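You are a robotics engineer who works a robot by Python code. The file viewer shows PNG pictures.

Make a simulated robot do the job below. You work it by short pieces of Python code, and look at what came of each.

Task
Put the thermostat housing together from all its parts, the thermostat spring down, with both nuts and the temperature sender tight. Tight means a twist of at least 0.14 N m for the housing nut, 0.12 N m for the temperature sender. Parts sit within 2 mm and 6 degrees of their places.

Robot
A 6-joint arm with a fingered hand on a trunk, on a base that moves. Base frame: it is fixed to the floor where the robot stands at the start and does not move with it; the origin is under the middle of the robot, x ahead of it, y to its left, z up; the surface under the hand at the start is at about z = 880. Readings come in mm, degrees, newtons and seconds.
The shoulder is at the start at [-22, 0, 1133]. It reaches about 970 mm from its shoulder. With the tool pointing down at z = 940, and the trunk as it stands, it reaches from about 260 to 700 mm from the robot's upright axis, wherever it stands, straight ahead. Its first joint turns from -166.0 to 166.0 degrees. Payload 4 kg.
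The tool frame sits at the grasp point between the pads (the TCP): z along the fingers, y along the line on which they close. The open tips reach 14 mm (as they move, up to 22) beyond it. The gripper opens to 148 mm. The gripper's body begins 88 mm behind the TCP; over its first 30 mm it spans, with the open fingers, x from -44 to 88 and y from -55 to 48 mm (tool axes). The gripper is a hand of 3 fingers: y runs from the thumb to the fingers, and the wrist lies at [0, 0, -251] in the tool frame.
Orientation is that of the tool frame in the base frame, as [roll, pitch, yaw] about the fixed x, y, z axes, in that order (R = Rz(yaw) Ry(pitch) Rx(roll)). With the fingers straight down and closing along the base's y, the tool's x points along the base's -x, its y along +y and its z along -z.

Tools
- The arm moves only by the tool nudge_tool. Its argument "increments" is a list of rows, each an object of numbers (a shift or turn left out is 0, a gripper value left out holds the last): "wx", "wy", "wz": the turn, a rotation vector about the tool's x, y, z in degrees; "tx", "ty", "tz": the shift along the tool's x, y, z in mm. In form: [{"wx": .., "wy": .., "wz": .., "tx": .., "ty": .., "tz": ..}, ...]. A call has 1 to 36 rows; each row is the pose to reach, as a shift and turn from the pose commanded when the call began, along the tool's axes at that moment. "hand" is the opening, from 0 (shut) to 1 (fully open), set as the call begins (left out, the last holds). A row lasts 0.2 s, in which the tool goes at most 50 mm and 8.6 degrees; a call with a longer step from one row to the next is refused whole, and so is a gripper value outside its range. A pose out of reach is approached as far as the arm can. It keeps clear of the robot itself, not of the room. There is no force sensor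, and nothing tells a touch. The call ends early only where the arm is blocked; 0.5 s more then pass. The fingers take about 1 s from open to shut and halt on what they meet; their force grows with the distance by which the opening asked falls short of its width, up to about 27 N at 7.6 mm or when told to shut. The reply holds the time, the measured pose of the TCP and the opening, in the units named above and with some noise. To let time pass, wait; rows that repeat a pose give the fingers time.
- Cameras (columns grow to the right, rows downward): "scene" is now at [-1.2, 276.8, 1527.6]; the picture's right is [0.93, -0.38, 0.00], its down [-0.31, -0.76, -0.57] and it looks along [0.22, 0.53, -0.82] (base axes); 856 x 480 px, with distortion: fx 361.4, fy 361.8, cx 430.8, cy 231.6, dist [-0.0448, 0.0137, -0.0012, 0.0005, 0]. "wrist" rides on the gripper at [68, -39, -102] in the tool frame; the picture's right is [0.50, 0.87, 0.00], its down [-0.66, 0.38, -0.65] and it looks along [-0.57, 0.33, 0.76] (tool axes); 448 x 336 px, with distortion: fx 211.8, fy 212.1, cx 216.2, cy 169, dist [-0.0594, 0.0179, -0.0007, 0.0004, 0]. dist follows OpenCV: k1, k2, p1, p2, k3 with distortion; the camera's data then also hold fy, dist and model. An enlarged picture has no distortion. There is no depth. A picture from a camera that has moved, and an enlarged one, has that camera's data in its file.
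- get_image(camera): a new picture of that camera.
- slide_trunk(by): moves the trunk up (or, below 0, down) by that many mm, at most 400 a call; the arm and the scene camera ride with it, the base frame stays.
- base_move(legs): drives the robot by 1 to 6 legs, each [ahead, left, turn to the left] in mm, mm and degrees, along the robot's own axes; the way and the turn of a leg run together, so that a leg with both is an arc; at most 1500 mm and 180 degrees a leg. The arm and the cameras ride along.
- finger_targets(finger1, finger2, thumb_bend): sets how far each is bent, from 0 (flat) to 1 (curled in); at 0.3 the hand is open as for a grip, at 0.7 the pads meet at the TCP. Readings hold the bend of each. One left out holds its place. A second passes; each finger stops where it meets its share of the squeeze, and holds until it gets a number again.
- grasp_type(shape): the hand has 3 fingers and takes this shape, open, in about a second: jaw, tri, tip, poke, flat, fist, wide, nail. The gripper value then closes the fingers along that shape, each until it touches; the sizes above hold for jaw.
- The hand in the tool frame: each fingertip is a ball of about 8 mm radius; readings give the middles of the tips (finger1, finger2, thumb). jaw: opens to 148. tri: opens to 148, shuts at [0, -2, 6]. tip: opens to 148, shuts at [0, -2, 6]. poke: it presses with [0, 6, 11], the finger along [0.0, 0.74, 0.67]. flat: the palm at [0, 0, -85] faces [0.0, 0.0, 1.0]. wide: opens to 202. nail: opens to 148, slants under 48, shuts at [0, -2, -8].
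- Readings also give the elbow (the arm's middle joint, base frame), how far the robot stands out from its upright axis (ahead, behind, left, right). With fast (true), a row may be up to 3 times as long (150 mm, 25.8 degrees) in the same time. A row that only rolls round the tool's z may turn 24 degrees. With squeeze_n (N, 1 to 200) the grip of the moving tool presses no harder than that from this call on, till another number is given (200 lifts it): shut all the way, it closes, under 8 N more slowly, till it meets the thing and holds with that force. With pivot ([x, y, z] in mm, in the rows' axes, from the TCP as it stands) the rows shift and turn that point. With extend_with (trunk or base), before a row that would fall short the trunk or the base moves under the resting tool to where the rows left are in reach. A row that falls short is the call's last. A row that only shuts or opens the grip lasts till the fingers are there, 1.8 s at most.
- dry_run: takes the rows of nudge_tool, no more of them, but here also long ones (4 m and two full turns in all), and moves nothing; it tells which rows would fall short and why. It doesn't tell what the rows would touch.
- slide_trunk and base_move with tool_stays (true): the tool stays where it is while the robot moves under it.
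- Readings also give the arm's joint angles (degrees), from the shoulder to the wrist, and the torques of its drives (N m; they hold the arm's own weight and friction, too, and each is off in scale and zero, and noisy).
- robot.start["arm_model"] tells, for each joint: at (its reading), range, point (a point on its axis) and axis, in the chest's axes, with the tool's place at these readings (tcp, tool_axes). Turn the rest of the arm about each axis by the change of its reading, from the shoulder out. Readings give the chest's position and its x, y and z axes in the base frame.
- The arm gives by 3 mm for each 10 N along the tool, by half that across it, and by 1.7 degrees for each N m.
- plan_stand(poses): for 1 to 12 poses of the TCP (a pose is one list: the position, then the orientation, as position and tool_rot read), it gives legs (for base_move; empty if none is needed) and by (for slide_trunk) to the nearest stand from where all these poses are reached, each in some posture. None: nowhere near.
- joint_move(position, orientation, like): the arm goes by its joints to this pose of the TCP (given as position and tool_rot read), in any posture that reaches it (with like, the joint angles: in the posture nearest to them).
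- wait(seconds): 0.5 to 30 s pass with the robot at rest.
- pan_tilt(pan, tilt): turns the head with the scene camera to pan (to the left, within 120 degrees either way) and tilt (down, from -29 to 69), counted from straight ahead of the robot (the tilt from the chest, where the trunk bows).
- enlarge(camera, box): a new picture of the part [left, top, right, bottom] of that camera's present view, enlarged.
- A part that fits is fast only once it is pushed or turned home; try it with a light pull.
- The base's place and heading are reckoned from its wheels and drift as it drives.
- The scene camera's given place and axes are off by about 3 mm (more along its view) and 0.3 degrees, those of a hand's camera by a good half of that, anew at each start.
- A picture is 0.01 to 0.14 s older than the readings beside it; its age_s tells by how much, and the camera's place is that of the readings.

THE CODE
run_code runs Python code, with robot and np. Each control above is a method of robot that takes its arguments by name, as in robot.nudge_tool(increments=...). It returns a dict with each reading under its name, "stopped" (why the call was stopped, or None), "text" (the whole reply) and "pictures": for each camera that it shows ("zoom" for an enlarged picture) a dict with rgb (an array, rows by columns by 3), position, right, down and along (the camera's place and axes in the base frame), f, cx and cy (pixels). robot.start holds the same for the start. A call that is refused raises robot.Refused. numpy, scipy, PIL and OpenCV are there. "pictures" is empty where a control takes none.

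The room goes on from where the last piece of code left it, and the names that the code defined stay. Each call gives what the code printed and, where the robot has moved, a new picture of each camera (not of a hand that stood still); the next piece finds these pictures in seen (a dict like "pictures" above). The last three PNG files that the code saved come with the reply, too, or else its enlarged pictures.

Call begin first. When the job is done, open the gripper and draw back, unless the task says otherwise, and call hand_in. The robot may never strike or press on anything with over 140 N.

Request:
begin()

```text
The code runs in /workdir/runs/start0.
time_s: 0.0
position: [199.8, 353.9, 1186.7]
tool_rot: [-177.6, -0.3, 172.0]
opening: 147.9
shape: jaw
bend: [0.3, 0.3, 0.3]
fingertips: [[70.3, 40.9, 5.9], [-71.6, 40.6, 6.1], [-0.7, -81.9, 6.5]]
joint angles: [-62.9, 3.9, 0.0, 99.2, -7.0, 76.1, -17.3]
joint torques: [-0.68, -10.56, -0.11, -6.3, -0.06, 0.04, -0.02]
elbow: [51.8, 56.6, 1498.1]
trunk travel left (down, up): [-282.0, 35.0]
robot x, y, heading: [-0.2, 1.2, -0.2]
stands out: [288.0, 272.0, 417.0, 260.0]
chest position: [-51.7, -0.6, 1137.9]
chest axes: [[0.9923, 0.0, -0.1241], [0.0, 1.0, 0.0], [0.1241, 0.0, 0.9923]]
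head pan, tilt: [67.9, 55.0]
at 0 s; pictures: scene, wrist
```

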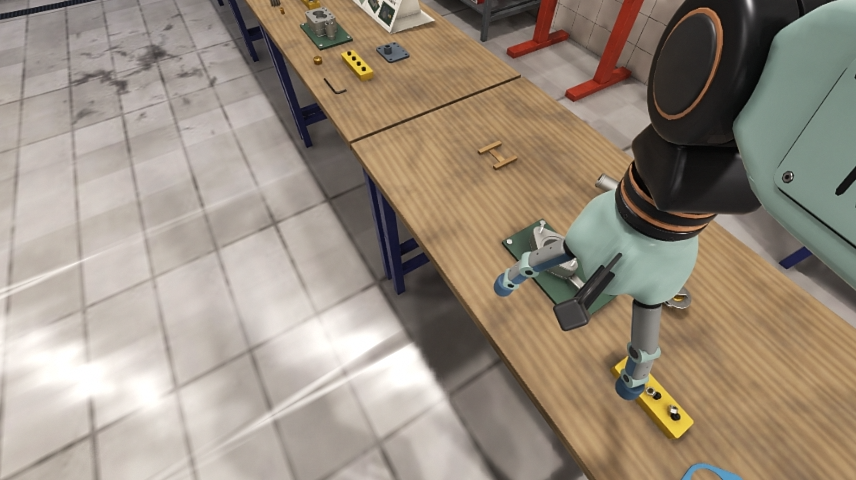

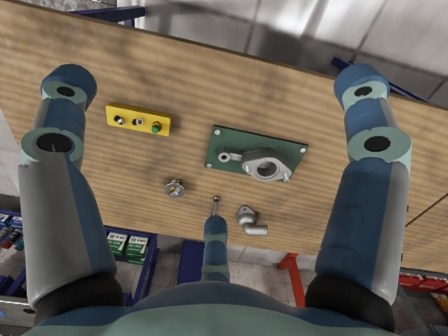

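```python
import json
print({k:(v if k!='pictures' else list(v.keys())) for k,v in robot.start.items()})
for c,p in robot.start['pictures'].items():
    print(c,{k:v for k,v in p.items() if k!='rgb'})
from PIL import Image
r=robot.enlarge(camera='wrist',box=[90,80,330,260])
Image.fromarray(r['pictures']['zoom']['rgb']).save('a.png')
print(r['text'])
print({k:v for k,v in r['pictures']['zoom'].items() if k!='rgb'}, r['pictures']['zoom']['rgb'].shape)
```

```text
{'stopped': None, 'text': 'time_s: 0.0\nposition: [199.8, 353.9, 1186.7]\ntool_rot: [-177.6, -0.3, 172.0]\nopening: 147.9\nshape: jaw\nbend: [0.3, 0.3, 0.3]\nfingertips: [[70.3, 40.9, 5.9], [-71.6, 40.6, 6.1], [-0.7, -81.9, 6.5]]\njoint angles: [-62.9, 3.9, 0.0, 99.2, -7.0, 76.1, -17.3]\njoint torques: [-0.68, -10.56, -0.11, -6.3, -0.06, 0.04, -0.02]\nelbow: [51.8, 56.6, 1498.1]\ntrunk travel left (down, up): [-282.0, 35.0]\nrobot x, y, heading: [-0.2, 1.2, -0.2]\nstands out: [288.0, 272.0, 417.0, 260.0]\nchest position: [-51.7, -0.6, 1137.9]\nchest axes: [[0.9923, 0.0, -0.1241], [0.0, 1.0, 0.0], [0.1241, 0.0, 0.9923]]\nhead pan, tilt: [67.9, 55.0]', 'time_s': 0.0, 'position': [199.8, 353.9, 1186.7], 'tool_rot': [-177.6, -0.3, 172.0], 'opening': 147.9, 'shape': 'jaw', 'bend': [0.3, 0.3, 0.3], 'fingertips': [[70.3, 40.9, 5.9], [-71.6, 40.6, 6.1], [-0.7, -81.9, 6.5]], 'joint angles': [-62.9, 3.9, 0.0, 99.2, -7.0, 76.1, -17.3], 'joint torques': [-0.68, -10.56, -0.11, -6.3, -0.06, 0.04, -0.02], 'elbow': [51.8, 56.6, 1498.1], 'trunk travel left (down, up)': [-282.0, 35.0], 'robot x, y, heading': [-0.2, 1.2, -0.2], 'stands out': [288.0, 272.0, 417.0, 260.0], 'chest position': [-51.7, -0.6, 1137.9], 'chest axes': [[0.9923, 0.0, -0.1241], [0.0, 1.0, 0.0], [0.1241, 0.0, 0.9923]], 'head pan, tilt': [67.9, 55.0], 'pictures':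 ['scene', 'wrist'], 'arm_model': {'at': [-62.9, 3.89, 0.0, 99.24, -7.01, 76.05, -17.27], 'range': [[-164.0, 164.0], [-84.0, 118.0], [0.0, 0.0], [2.0, 147.0], [-164.0, 164.0], [-115.0, 115.0], [-172.0, 172.0]], 'point': [[30.0, 0.0, -167.5], [30.0, 0.0, 0.0], [33.5, 6.8, 112.1], [58.9, 56.4, 371.0], [111.9, 160.0, 382.9], [216.1, 363.7, 329.5], [224.0, 360.9, 260.0]], 'axis': [[0.0, 0.0, -1.0], [-0.8902, 0.4556, 0.0], [0.0, 0.0, 0.0], [-0.8902, 0.4556, 0.0], [0.4437, 0.8669, -0.2272], [-0.8962, 0.4275, -0.1189], [0.1127, -0.0399, -0.9928]], 'slides': [False, False, False, False, False, False, False], 'tcp': [244.4, 353.7, 80.6], 'tool_axes': [[-0.9832, 0.1401, -0.1172], [0.1438, 0.9893, -0.0234], [0.1127, -0.0399, -0.9928]]}}
scene {'position': array([-1.2000e+00,  2.7680e+02,  1.5276e+03]), 'right': array([ 0.9268, -0.3756,  0.    ]), 'down': array([-0.3076, -0.7589, -0.5739]), 'along': array([ 0.2156,  0.5319, -0.8189]), 'f': 361.4, 'cx': 430.8, 'cy': 231.6, 'fy': 361.8, 'dist': array([-0.0448,  0.0137, -0.0012,  0.0005,  0.    ]), 'model': 'radial', 'age_s': 0.096}
wrist {'position': array([ 129.4,  327.8, 1290.9]), 'right': array([-0.3749,  0.9264, -0.0344]), 'down': array([0.7083, 0.3101, 0.6341]), 'along': array([ 0.5982,  0.2134, -0.7724]), 'f': 211.8, 'cx': 216.2, 'cy': 169.0, 'fy': 212.1, 'dist': array([-0.0594,  0.0179, -0.0007,  0.0004,  0.    ]), 'model': 'radial', 'age_s': 0.114}
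1.80 times; it has an f, cx and cy of its own
{'position': array([ 129.4,  327.8, 1290.9]), 'right': array([-0.3749,  0.9264, -0.0344]), 'down': array([0.7083, 0.3101, 0.6341]), 'along': array([ 0.5982,  0.2134, -0.7724]), 'f': 381.1, 'cx': 235.9, 'cy': 164.1, 'age_s': 0.114} (333, 448, 3)
at 0 s; pictures: a.png
```

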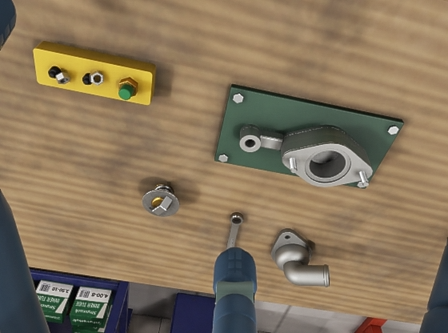

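```python
import cv2
from scipy.spatial.transform import Rotation as Rot
def zoom(cam,box):
    return robot.enlarge(camera=cam,box=list(box))['pictures']['zoom']
def mosaic(ims,cols=2,name='a.png'):
    h=max(i.shape[0] for i in ims); w=max(i.shape[1] for i in ims)
    rows=(len(ims)+cols-1)//cols
    M=np.zeros((rows*h,cols*w,3),np.uint8)
    for k,i in enumerate(ims):
        M[(k//cols)*h:(k//cols)*h+i.shape[0],(k%cols)*w:(k%cols)*w+i.shape[1]]=i
    Image.fromarray(M).save(name)
zs=[zoom('wrist',b) for b in ([100,90,180,150],[200,115,312,199],[150,165,230,225],[205,190,285,250])]
mosaic([z['rgb'] for z in zs],2,'a.png')
zs2=[zoom('scene',b) for b in ([460,120,620,210],[480,200,640,290],[590,340,800,480],[270,0,450,100])]
mosaic([z['rgb'] for z in zs2],2,'b.png')
```

```text
at 0 s; pictures: a.png, b.png
```

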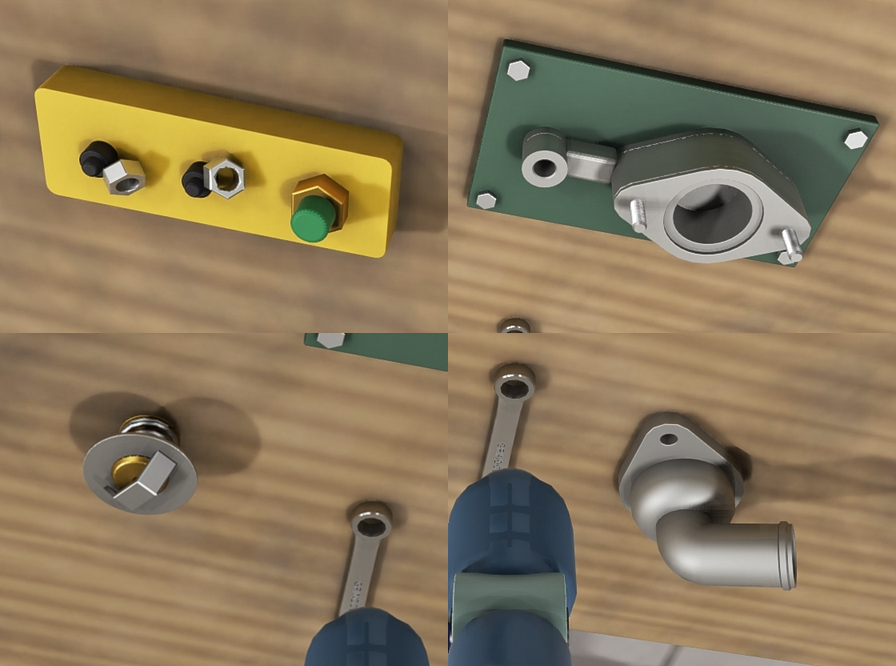

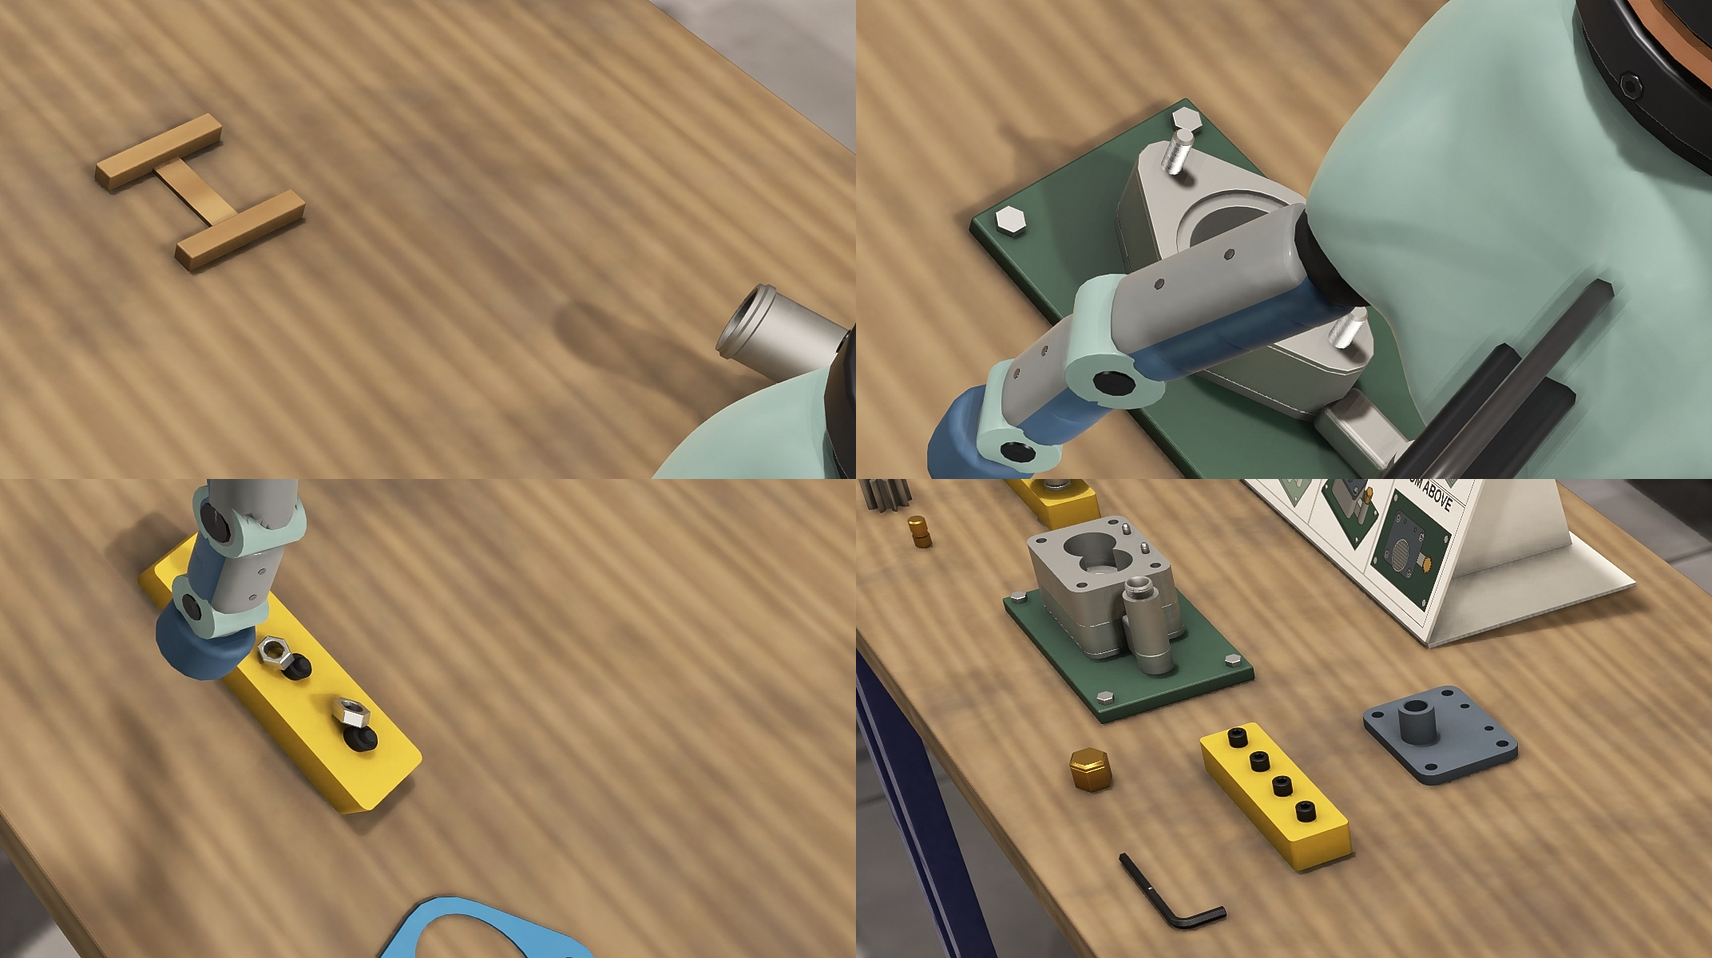

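```python
def ray(p,u,v):
    if 'dist' in p and p.get('dist') is not None:
        K=np.array([[p['f'],0,p['cx']],[0,p.get('fy',p['f']),p['cy']],[0,0,1.]])
        x,y=cv2.undistortPoints(np.array([[[u,v]]],float),K,np.array(p['dist'],float))[0,0]
    else:
        x=(u-p['cx'])/p['f']; y=(v-p['cy'])/p.get('fy',p['f'])
    d=np.array(p['right'])*x+np.array(p['down'])*y+np.array(p['along'])
    return np.array(p['position'],float), d/np.linalg.norm(d)
def onz(p,u,v,z):
    o,d=ray(p,u,v); return o+d*(z-o[2])/d[2]
def proj(p,P):
    P=np.atleast_2d(np.array(P,float))-p['position']
    c=np.stack([P@p['right'],P@p['down'],P@p['along']],1)
    x=c[:,0]/c[:,2]; y=c[:,1]/c[:,2]
    if p.get('dist') is not None:
        k1,k2,p1,p2,k3=p['dist']; r2=x*x+y*y; f=1+k1*r2+k2*r2*r2+k3*r2**3
        x,y=x*f+2*p1*x*y+p2*(r2+2*x*x), y*f+p1*(r2+2*y*y)+2*p2*x*y
    return np.stack([x*p['f']+p['cx'],y*p.get('fy',p['f'])+p['cy']],1)
def tri(obs):
    A=np.zeros((3,3));b=np.zeros(3);rs=[]
    for p,u,v in obs:
        o,d=ray(p,u,v);M=np.eye(3)-np.outer(d,d);A+=M;b+=M@o;rs.append((o,M))
    X=np.linalg.solve(A,b)
    return X,[float(np.linalg.norm(M@(X-o))) for o,M in rs]
np.set_printoptions(precision=2,suppress=True)
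S0=robot.start['pictures']['scene'];W0=robot.start['pictures']['wrist']
for n,(u,v) in dict(e1=(351,142),e2=(595,480),far=(520,76),gasket=(710,470),H=(497,155),rack=(680,435)).items(): print(n,onz(S0,u,v,880))
for n,(u,v) in dict(base=(265,168),therm=(174,186),sp=(216,199),outlet=(246,216),rack=(138,120)).items(): print(n,onz(W0,u,v,880))
print(tri([(zs[1],70,70),(zs2[1],10,10)]))
r=robot.pan_tilt(pan=0,tilt=55);print(r['text'])
```

```text
e1 [  81.61 1046.68  880.  ]
e2 [226.59 182.11 880.  ]
far [ 657.46 1148.82  880.  ]
gasket [397.64 123.51 880.  ]
H [417.84 856.45 880.  ]
rack [389.48 178.63 880.  ]
base [396.01 551.26 880.  ]
therm [549.25 358.39 880.  ]
sp [550.14 482.18 880.  ]
outlet [583.44 594.77 880.  ]
rack [388.75 235.06 880.  ]
(array([   6.27,  285.44, 1516.46]), [1.8943581915751235, 1.8943581915751029])
time_s: 1.1
position: [199.8, 353.9, 1186.7]
tool_rot: [-177.6, -0.3, 172.0]
opening: 147.9
shape: jaw
bend: [0.3, 0.3, 0.3]
fingertips: [[70.3, 40.9, 5.9], [-71.6, 40.6, 6.1], [-0.7, -81.9, 6.5]]
joint angles: [-62.9, 3.9, 0.0, 99.2, -7.0, 76.1, -17.3]
joint torques: [-0.6, -10.66, -0.02, -6.16, -0.06, 0.04, 0.0]
elbow: [51.8, 56.6, 1498.1]
trunk travel left (down, up): [-282.0, 35.0]
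robot x, y, heading: [-0.2, 1.2, -0.2]
stands out: [288.0, 272.0, 417.0, 260.0]
chest position: [-51.7, -0.6, 1137.9]
chest axes: [[0.9923, 0.0, -0.1241], [0.0, 1.0, 0.0], [0.1241, 0.0, 0.9923]]
head pan, tilt: [61.2, 55.0]
cut short: leg 1
at 1 s; pictures: scene, wrist
```

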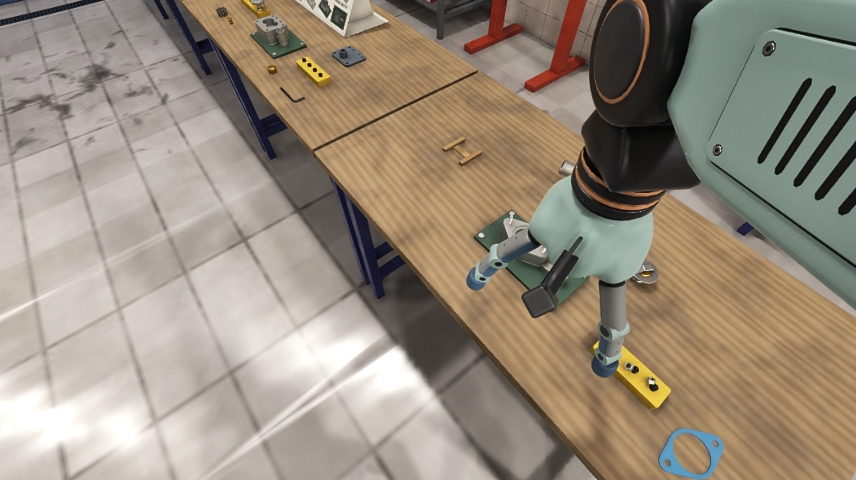

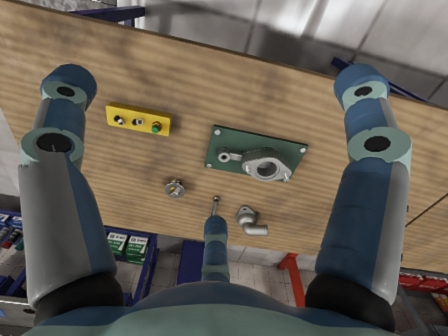

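```python
S1=seen['scene'];print({k:v for k,v in S1.items() if k!='rgb'})
zs2=[zoom('scene',b) for b in ([640,410,760,480],[610,350,690,410])]
mosaic([z['rgb'] for z in zs2],2,'b.png')
zw=zoom('wrist',[108,105,148,135]);Image.fromarray(zw['rgb']).resize((896,666)).save('a.png')
print([m for m in dir(robot) if not m.startswith('_')])
```

```text
{'position': array([   6.4,  273.2, 1527.6]), 'right': array([ 0.88, -0.48,  0.  ]), 'down': array([-0.39, -0.72, -0.57]), 'along': array([ 0.28,  0.5 , -0.82]), 'f': 361.4, 'cx': 430.8, 'cy': 231.6, 'fy': 361.8, 'dist': array([-0.04,  0.01, -0.  ,  0.  ,  0.  ]), 'model': 'radial', 'age_s': 0.106}
['Refused', 'start']
at 1 s; pictures: b.png, a.png
```

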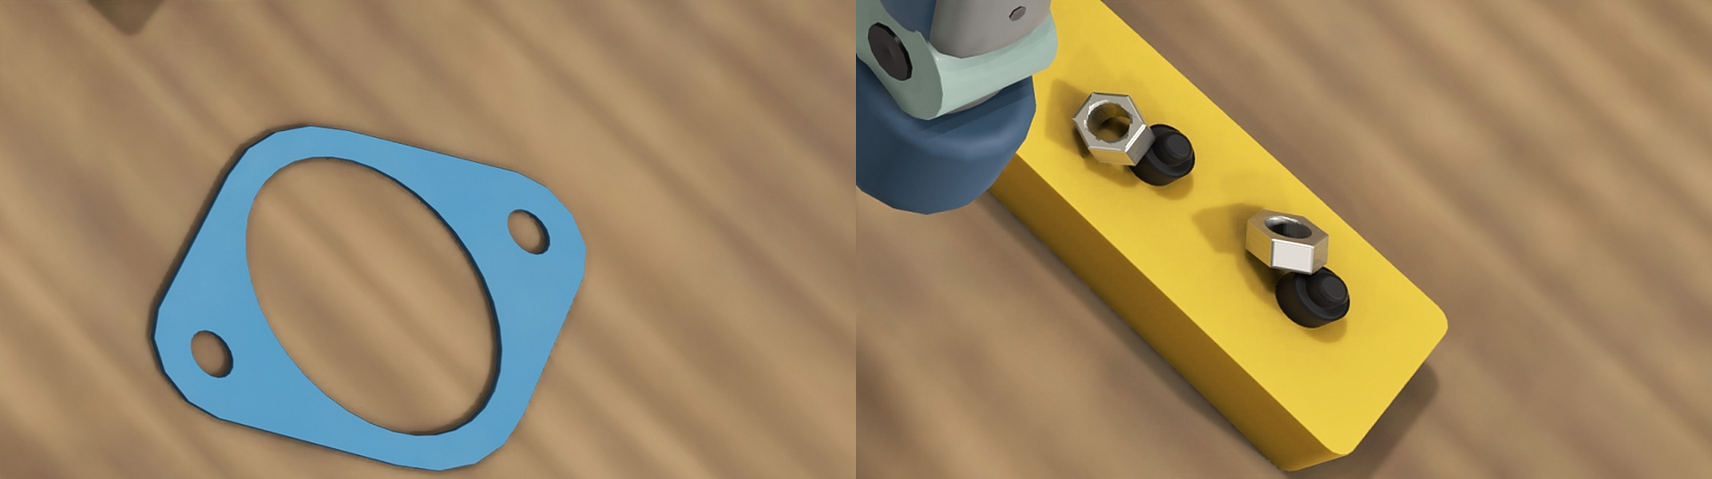

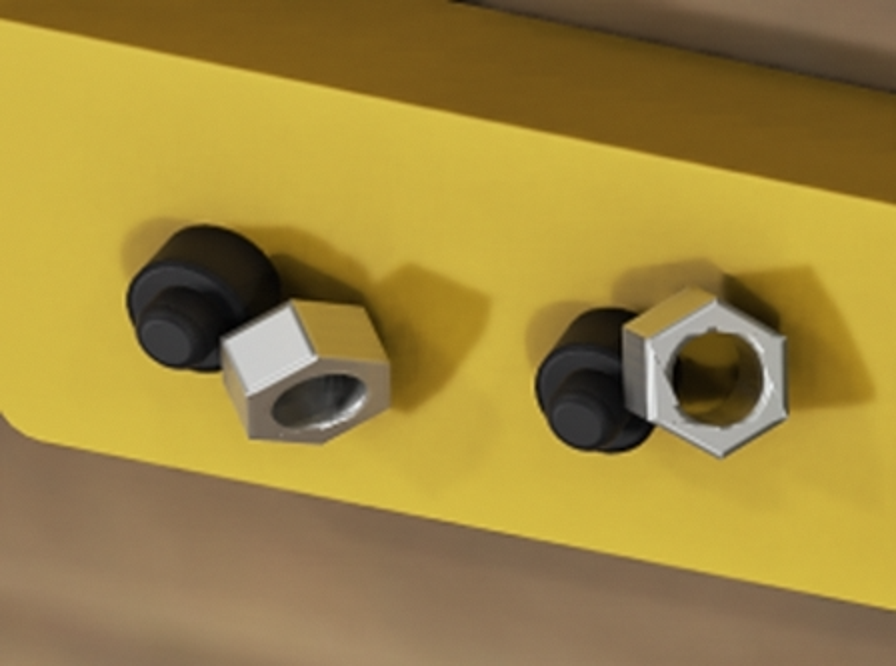

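```python
import time
last=r
def upd(r):
    global last
    if 'position' in r: last=r
    return r
def pose(r=None):
    r=r or last
    return np.array(r['position'],float), Rot.from_euler('xyz',r['tool_rot'],degrees=True)
def down(psi): return Rot.from_euler('xyz',[180,0,psi],degrees=True)
def rows_to(P0,R0,P,R,step=25,astep=6):
    dp=R0.inv().apply(np.array(P,float)-P0); rv=(R0.inv()*R).as_rotvec(degrees=True)
    n=int(max(1,np.ceil(np.linalg.norm(dp)/step),np.ceil(np.linalg.norm(rv)/astep)))
    return [dict(tx=float(dp[0]*k/n),ty=float(dp[1]*k/n),tz=float(dp[2]*k/n),wx=float(rv[0]*k/n),wy=float(rv[1]*k/n),wz=float(rv[2]*k/n)) for k in range(1,n+1)]
def st(r=None):
    r=r or last
    print('t',r['time_s'],'pos',r['position'],'rot',r['tool_rot'],'open',r['opening'],'j',r['joint angles'],'stop',r['stopped'])
def goto(P,R,step=30,astep=7,quiet=False,**kw):
    P0,R0=pose()
    rows=rows_to(P0,R0,P,R,step,astep)
    if len(rows)>36:
        k=rows[len(rows)//2]
        Pm=P0+R0.apply([k['tx'],k['ty'],k['tz']]);Rm=R0*Rot.from_rotvec([k['wx'],k['wy'],k['wz']],degrees=True)
        goto(Pm,Rm,step,astep,True,**kw); return goto(P,R,step,astep,quiet,**kw)
    r=upd(robot.nudge_tool(increments=rows,**kw))
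    if not quiet or r['stopped']: st(r)
    return r
r=goto([380,-60,1180],down(130))
print(r['text']); print(r['pictures'].keys())
r=upd(robot.pan_tilt(pan=-10,tilt=60));print(r['head pan, tilt'],r['stopped'])
```

```text
t 4.6 pos [379.9, -61.0, 1178.3] rot [179.8, -0.2, 130.1] open 147.9 j [9.7, -2.7, 0.0, 104.2, 1.6, 71.4, -50.3] stop None
time_s: 4.6
position: [379.9, -61.0, 1178.3]
tool_rot: [179.8, -0.2, 130.1]
opening: 147.9
shape: jaw
bend: [0.3, 0.3, 0.3]
fingertips: [[70.3, 40.9, 5.9], [-71.6, 40.6, 6.1], [-0.7, -81.9, 6.5]]
joint angles: [9.7, -2.7, 0.0, 104.2, 1.6, 71.4, -50.3]
joint torques: [-0.03, -9.61, -0.04, -6.48, -0.11, -0.1, 0.02]
elbow: [44.5, -0.5, 1502.1]
joints allow a turn about the tool's z of: [220.0, -120.0]
trunk travel left (down, up): [-282.0, 35.0]
robot x, y, heading: [-0.2, 1.1, -0.2]
stands out: [468.0, 272.0, 416.0, 260.0]
chest position: [-51.7, -0.9, 1137.9]
chest axes: [[0.9923, 0.0001, -0.124], [-0.0001, 1.0, 0.0002], [0.124, -0.0002, 0.9923]]
head pan, tilt: [61.2, 55.0]
dict_keys([])
[-9.9, 59.9] None
at 6 s; pictures: scene, wrist
```

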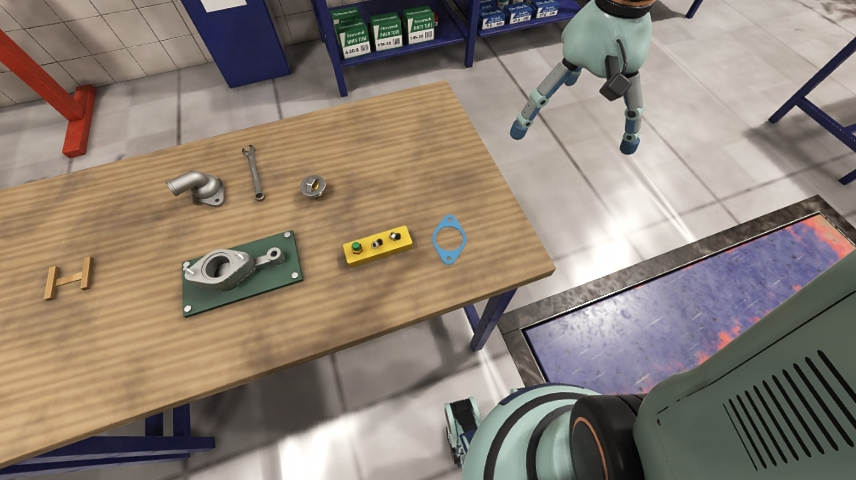

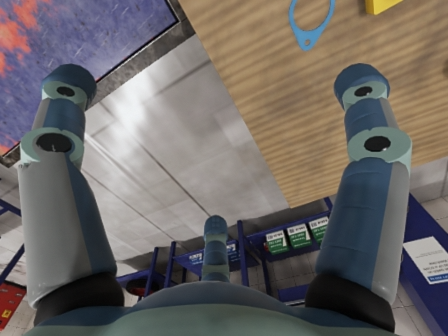

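```python
S2=seen['scene'];print({k:v for k,v in S2.items() if k!='rgb'})
zA=[zoom('scene',b) for b in ([165,225,315,320],[335,205,477,285],[150,135,292,215],[270,150,360,215])]
mosaic([z['rgb'] for z in zA],2,'a.png')
for z in zA: print(z['rgb'].shape,z['f'],z['cx'],z['cy'])
```

```text
{'position': array([  37.5,  198.5, 1521.6]), 'right': array([-0.17, -0.98,  0.  ]), 'down': array([-0.85,  0.15, -0.5 ]), 'along': array([ 0.49, -0.09, -0.87]), 'f': 361.4, 'cx': 430.8, 'cy': 231.6, 'fy': 361.8, 'dist': array([-0.04,  0.01, -0.  ,  0.  ,  0.  ]), 'model': 'radial', 'age_s': 0.12}
(479, 856, 3) 1778.8 1385.1 32.3
(479, 856, 3) 2159.2 577.5 158.7
(479, 856, 3) 2085.3 1662.4 572.0
(479, 856, 3) 2637.7 1279.9 600.4
at 6 s; pictures: a.png
```

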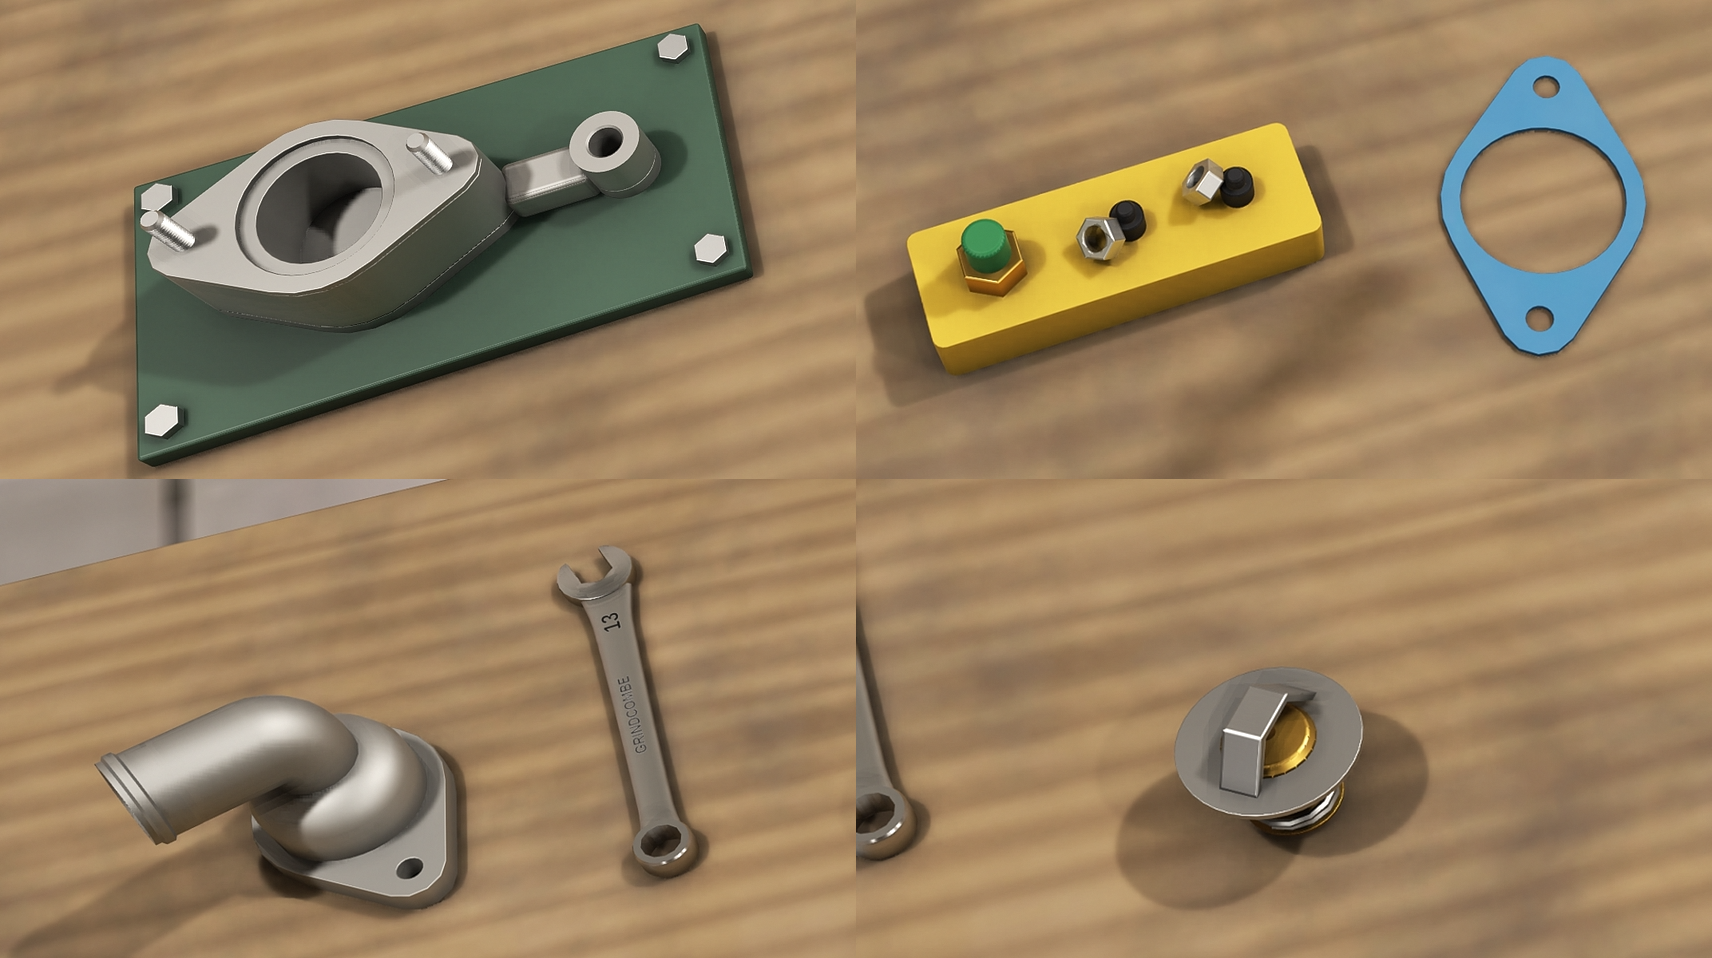

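```python
for n,(u,v,z) in dict(corner=(554,268,880),edge=(0,463,880),farc=(449,83,880),leg=(478,348,0),foot=(213,443,0),footL=(182,405,0),wheel=(447,405,60),wheel2=(450,462,60),H=(69,278,890)).items(): print(n,onz(S2,u,v,z))
def T(*obs): 
    X,e=tri(obs);print(X,np.round(e,2));return X
print('studs'); 
T((zA[0],152,218),(zs[1],797-448,258))
T((zA[0],418,141),(zs[1],642-448,229))
print('boss');T((zA[0],605,142),(zs[1],544-448,168))
print('seat');T((zA[0],315,206),(zs[1],714-448,213))
print('plate bolt');T((zA[0],710,248),(zs[1],518-448,71))
print('sender top');T((zA[1],986-856,238),(zs[0],312,222))
print('nuts');T((zA[1],1097-856,240),(zs[0],227,177));T((zA[1],1203-856,181),(zs[0],124,177))
print('therm top');T((zA[3],1243-856,733-479),(zs[2],147,490-333))
print('ring');T((zA[2],661,843-479),(zs[2],372,523-333))
print('outlet hole');T((zA[2],410,868-479),(zs[3],668-448,439-333))
for u,v in ((1546,87),(1539,319)): print('gasket hole',onz(zA[1],u-856,v,881))
```

```text
corner [281.52 -87.84 880.  ]
edge [111.72 858.62 880.  ]
farc [853.57   5.66 880.  ]
leg [326.55 -49.48   0.  ]
foot [151.72 999.51   0.  ]
footL [ 304.07 1135.12    0.  ]
wheel [133.44 121.18  60.  ]
wheel2 [-46.78 146.07  60.  ]
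H [415.53 845.26 890.  ]
studs
[387.   605.79 910.14] [0.49 0.49]
[388.71 498.46 932.82] [1.1 1.1]
boss
[383.38 435.66 917.88] [2.38 2.38]
seat
[397.5  561.02 879.62] [2.73 2.73]
plate bolt
[337.3 400.  908.3] [1.94 1.94]
sender top
[372.6  281.21 922.38] [2.47 2.47]
nuts
[369.77 247.74 916.44] [1.91 1.91]
[386.17 212.11 914.58] [2.11 2.11]
therm top
[536.4  368.26 918.42] [2.23 2.23]
ring
[560.61 490.35 873.91] [3.35 3.35]
outlet hole
[571.68 587.32 867.59] [2.6 2.6]
gasket hole [424.83  90.8  881.  ]
gasket hole [337.11 110.87 881.  ]
at 6 s; pictures: none, as the robot has not moved
```

```python
r=upd(robot.base_move(legs=[[-80,470,0]]));print(r['text'])
r=upd(robot.pan_tilt(pan=-15,tilt=60));print(r['head pan, tilt'],r['stopped'])
```

```text
time_s: 10.9
position: [302.2, 399.5, 1178.9]
tool_rot: [179.9, 0.0, 130.7]
opening: 147.9
shape: jaw
bend: [0.3, 0.3, 0.3]
fingertips: [[70.3, 40.9, 5.9], [-71.6, 40.6, 6.1], [-0.7, -81.9, 6.5]]
joint angles: [9.5, -2.8, 0.0, 104.4, 1.4, 71.3, -50.1]
joint torques: [0.94, -9.46, 0.01, -6.22, -0.1, -0.02, -0.02]
elbow: [-34.8, 454.0, 1503.9]
trunk travel left (down, up): [-282.0, 35.0]
robot x, y, heading: [-80.1, 454.7, 0.4]
stands out: [467.0, 272.0, 345.0, 260.0]
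chest position: [-130.9, 455.4, 1136.6]
chest axes: [[0.9922, 0.008, -0.124], [-0.0082, 1.0, -0.0006], [0.124, 0.0016, 0.9923]]
head pan, tilt: [-9.9, 59.9]
[-14.9, 59.9] None
at 12 s; pictures: scene, wrist
```

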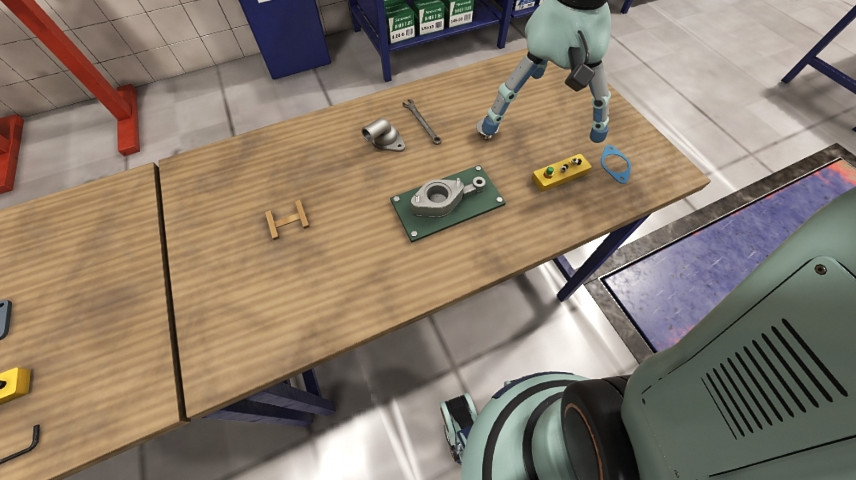

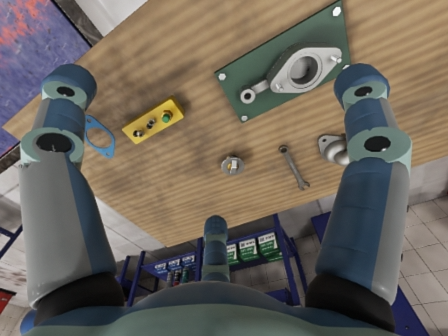

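```python
L=[]
for i in range(5):
    r=upd(robot.wait(seconds=0.5));L.append(r['position']+r['tool_rot'])
print(np.array(L))
def hand(h,n=1,**kw):
    r=upd(robot.nudge_tool(increments=[dict(tz=0)]*n,hand=float(h),**kw));return r
for sh in ['tip','nail','tri']:
    r=upd(robot.grasp_type(shape=sh));print(sh,r['opening'],r['bend'],r['fingertips'])
    for h in (0.6,0.32,0.2,0.1,0.0):
        r=hand(h);print('  ',h,r['opening'],r['bend'],r['fingertips'])
```

```text
[[ 303.   397.7 1178.   179.8    0.   130.7]
 [ 303.   397.7 1178.   179.8    0.   130.7]
 [ 303.   397.7 1178.   179.8    0.   130.7]
 [ 303.   397.7 1178.   179.8    0.   130.7]
 [ 303.   397.7 1178.   179.8    0.   130.7]]
tip 147.9 [0.3, 0.3, 0.3] [[70.3, 40.9, 5.9], [-71.6, 40.6, 6.1], [-0.7, -81.9, 6.5]]
   0.6 88.4 [0.46, 0.46, 0.46] [[44.6, 26.1, 6.0], [-44.5, 26.0, 6.8], [-0.5, -51.6, 6.1]]
   0.32 45.0 [0.58, 0.58, 0.58] [[26.4, 14.3, 6.1], [-26.0, 14.9, 6.2], [0.2, -31.2, 6.2]]
   0.2 27.2 [0.62, 0.62, 0.62] [[18.9, 10.8, 5.9], [-19.0, 10.5, 5.9], [-0.7, -23.6, 6.5]]
   0.1 15.8 [0.69, 0.69, 0.66] [[10.3, 4.8, 3.5], [-9.6, 6.5, 4.0], [0.0, -13.2, 4.7]]
   0.0 0.0 [0.7, 0.7, 0.7] [[6.3, 4.4, 5.9], [-6.0, 4.0, 5.6], [-0.5, -5.5, 7.0]]
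nail 138.5 [0.33, 0.34, 0.32] [[65.4, 38.1, 8.3], [-64.5, 36.7, 8.6], [0.0, -75.5, 8.0]]
   0.6 88.6 [0.46, 0.46, 0.46] [[45.2, 26.3, 5.7], [-44.9, 26.5, 5.7], [0.3, -51.9, 6.3]]
   0.32 48.2 [0.61, 0.61, 0.5] [[27.4, 15.1, -7.9], [-26.9, 16.3, -8.9], [-0.4, -31.8, -7.6]]
   0.2 26.9 [0.69, 0.69, 0.55] [[17.9, 11.0, -8.3], [-17.7, 9.9, -9.0], [0.3, -22.1, -8.3]]
   0.1 12.8 [0.74, 0.74, 0.6] [[9.3, 5.0, -11.3], [-9.2, 5.0, -11.0], [-0.2, -13.4, -10.2]]
   0.0 0.0 [0.75, 0.75, 0.65] [[5.7, 4.2, -7.6], [-5.2, 3.9, -8.2], [-0.1, -5.7, -8.5]]
tri 144.1 [0.32, 0.32, 0.32] [[68.3, 38.8, 8.4], [-67.5, 39.2, 5.9], [0.2, -76.6, 7.8]]
   0.6 89.1 [0.46, 0.46, 0.46] [[44.7, 25.7, 5.9], [-44.9, 26.4, 5.8], [-0.2, -52.5, 5.5]]
   0.32 46.8 [0.58, 0.58, 0.57] [[26.5, 15.3, 5.0], [-25.6, 14.9, 4.8], [0.2, -31.5, 6.1]]
   0.2 29.7 [0.64, 0.64, 0.62] [[17.4, 11.5, 4.7], [-18.2, 9.7, 5.2], [-0.1, -21.1, 5.0]]
   0.1 15.4 [0.69, 0.69, 0.66] [[10.0, 6.0, 3.3], [-10.1, 6.1, 4.2], [0.0, -11.6, 4.4]]
   0.0 0.0 [0.7, 0.7, 0.7] [[7.0, 3.7, 5.8], [-5.3, 3.8, 6.3], [0.0, -5.9, 6.2]]
at 38 s; pictures: scene, wrist
```

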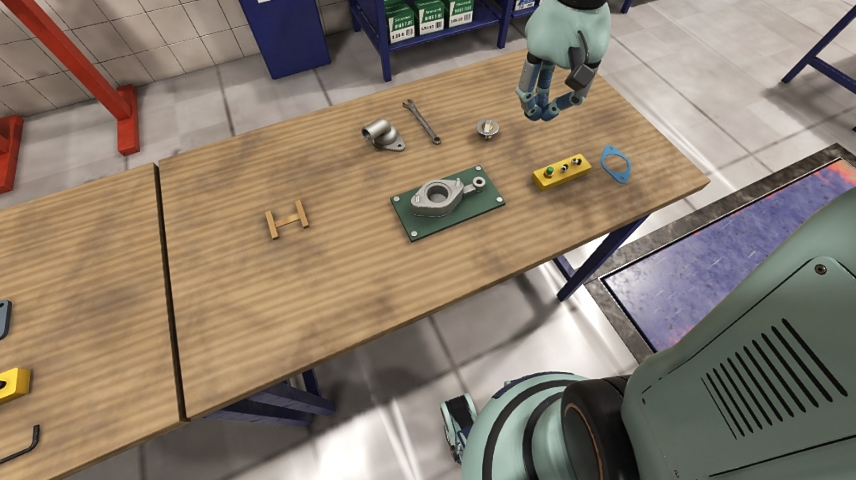

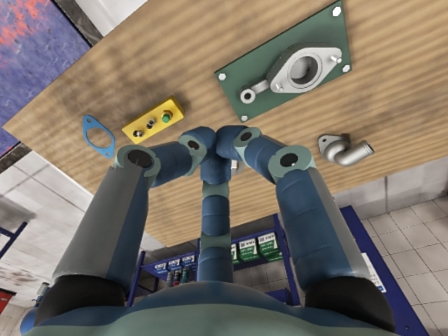

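```python
def zoomP(cam,P,size,p=None):
    """enlarge around 3D point P, box about size mm high"""
    p=p or robot.get_image(camera=cam)['pictures'][cam]
    u,v=proj(p,P)[0]; d=np.dot(np.array(P)-p['position'],p['along'])
    H,W=p['rgb'].shape[:2]
    hh=size/2/d*p['f']; hw=hh*W/H
    hh=min(hh,H/2);hw=min(hw,W/2)
    u=np.clip(u,hw,W-hw);v=np.clip(v,hh,H-hh)
    z=zoom(cam,[int(round(u-hw)),int(round(v-hh)),int(round(u+hw)),int(round(v+hh))])
    z['pose']=pose(); return z
ims=[];ims2=[]
for sh,h in [('tri',0.1),('tri',0.33),('nail',0.1),('nail',0.3)]:
    r=upd(robot.grasp_type(shape=sh)); r=hand(h,8);print(sh,h,r['opening'],r['bend'],r['fingertips'])
    P,R=pose()
    ims.append(zoomP('scene',P+[0,0,25],130)['rgb']); ims2.append(zoomP('wrist',P,80)['rgb'])
mosaic(ims,2,'a.png');mosaic(ims2,2,'b.png')
```

```text
tri 0.1 14.4 [0.66, 0.66, 0.66] [[13.1, 8.0, 6.8], [-12.9, 8.1, 5.6], [0.0, -14.8, 5.9]]
tri 0.33 48.6 [0.57, 0.57, 0.57] [[28.0, 16.2, 5.8], [-27.6, 15.7, 6.4], [0.1, -31.7, 6.0]]
nail 0.1 15.0 [0.71, 0.71, 0.59] [[13.2, 7.6, -8.0], [-12.3, 7.4, -7.1], [-0.5, -16.3, -8.2]]
nail 0.3 46.7 [0.62, 0.62, 0.51] [[26.2, 15.4, -7.6], [-26.2, 14.6, -7.8], [0.2, -30.4, -7.8]]
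at 57 s; pictures: scene, wrist, a.png, b.png
```

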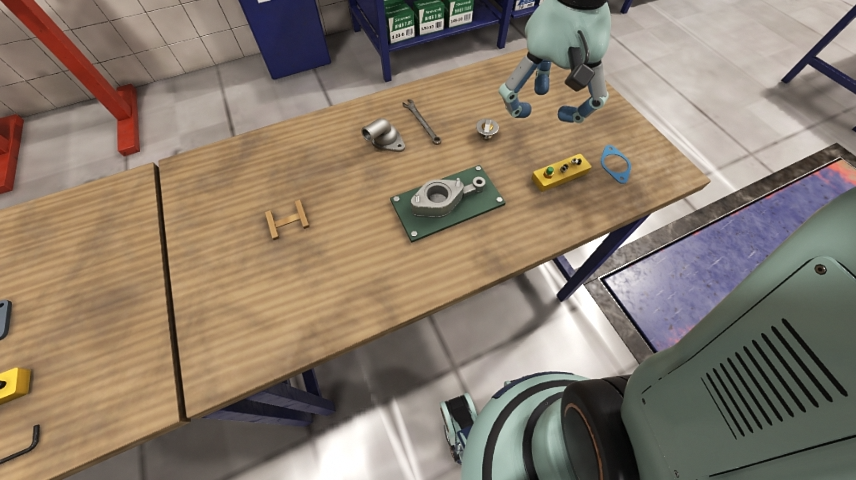

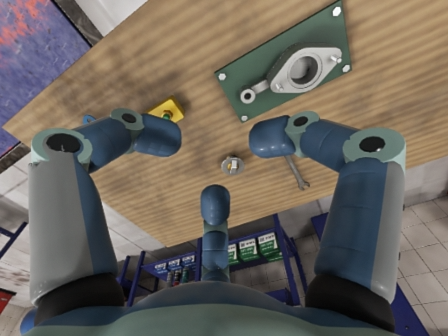

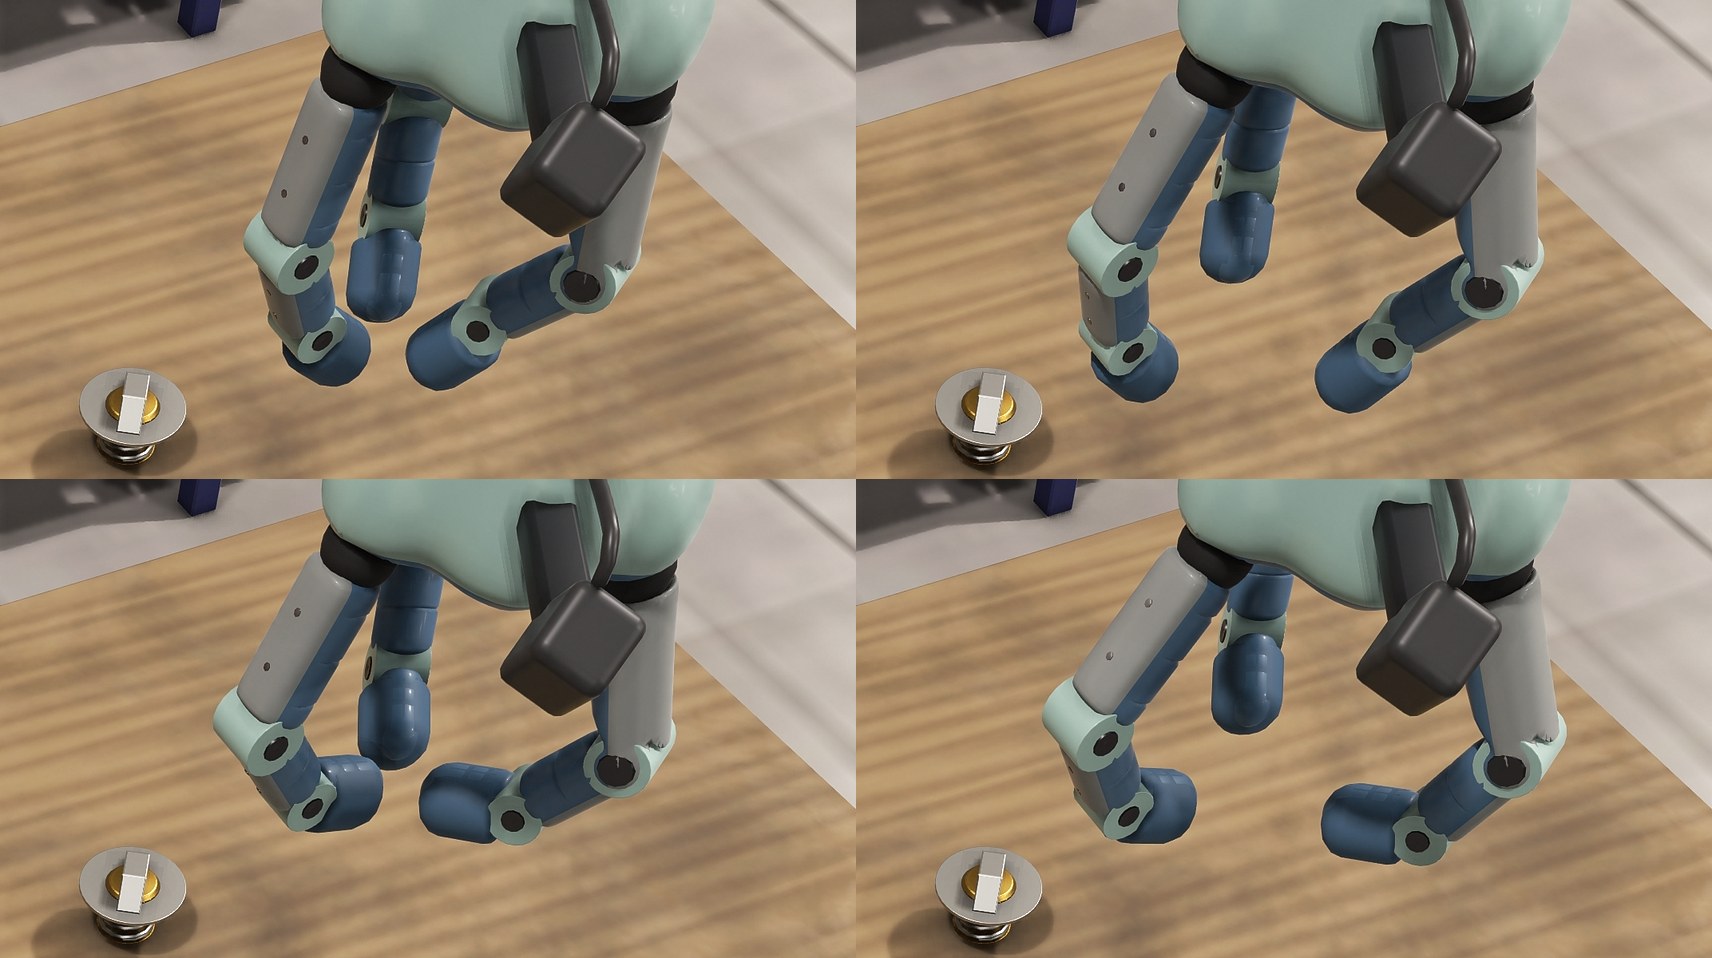

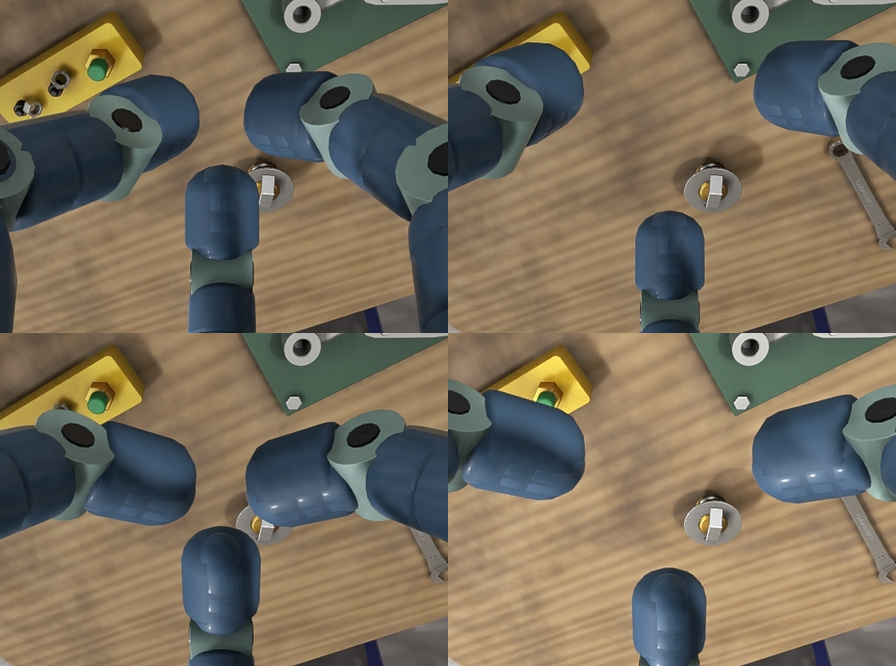

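```python
import pickle
r=upd(robot.grasp_type(shape='jaw'))
S3=robot.get_image(camera='scene')['pictures']['scene']
for n,(u,v,z) in dict(seat=(437,192,922),boss=(479,182,912),therm=(487,127,905),gask=(615,163,881),outl=(385,135,900),nut1=(564,167,912),nut2=(576,161,912),send=(549,171,915)).items(): print(n,onz(S3,u,v,z))
def settle(t=0.5): return upd(robot.wait(seconds=t))
VH=[]
C=np.array([385,530,920.])
goto([385,530,1100],down(130))
for psi in (240,180,120,60,0,-60):
    goto([385,530,1010],down(psi)); settle()
    p=robot.get_image(camera='wrist')['pictures']['wrist']; p['pose']=pose()
    VH.append(dict(full=p,z=zoomP('wrist',C,190,p),z2=zoomP('wrist',[385,550,925],95,p)))
mosaic([v['z']['rgb'] for v in VH],3,'a.png')
mosaic([v['z2']['rgb'] for v in VH],3,'b.png')
```

```text
seat [380.81 525.99 922.  ]
boss [390.92 430.96 912.  ]
therm [547.52 358.02 905.  ]
gask [387.42  94.22 881.  ]
outl [587.51 597.42 900.  ]
nut1 [383.99 237.14 912.  ]
nut2 [393.22 203.6  912.  ]
send [379.64 275.75 915.  ]
t 60.2 pos [385.6, 531.0, 1100.9] rot [-179.5, 0.1, 130.1] open 146.2 j [-9.1, 13.3, 0.0, 96.2, -1.6, 63.8, -29.9] stop None
t 63.8 pos [384.3, 530.9, 1011.1] rot [-179.9, 0.5, -120.0] open 146.2 j [-8.5, 19.0, 0.0, 103.8, -1.0, 49.8, -140.4] stop None
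t 66.4 pos [384.3, 528.1, 1008.6] rot [179.7, 0.2, 179.8] open 146.2 j [-8.4, 19.2, 0.0, 103.7, -1.2, 49.9, -80.3] stop None
t 69.1 pos [384.9, 530.1, 1009.0] rot [-179.5, 0.2, 120.2] open 146.2 j [-8.9, 19.6, 0.0, 102.8, -1.9, 51.0, -19.5] stop None
t 71.7 pos [386.7, 530.4, 1011.4] rot [-179.8, -0.1, 59.8] open 146.2 j [-8.6, 19.4, 0.0, 102.9, -1.1, 50.8, 40.0] stop None
t 74.3 pos [383.2, 530.9, 1011.1] rot [180.0, 0.1, 0.0] open 146.2 j [-8.7, 19.3, 0.0, 103.5, -1.4, 50.3, 100.0] stop None
t 76.9 pos [386.4, 529.4, 1009.3] rot [-179.8, -0.2, -60.2] open 146.2 j [-8.6, 19.4, 0.0, 103.4, -1.6, 49.9, 160.3] stop None
at 77 s; pictures: scene, wrist, a.png, b.png
```

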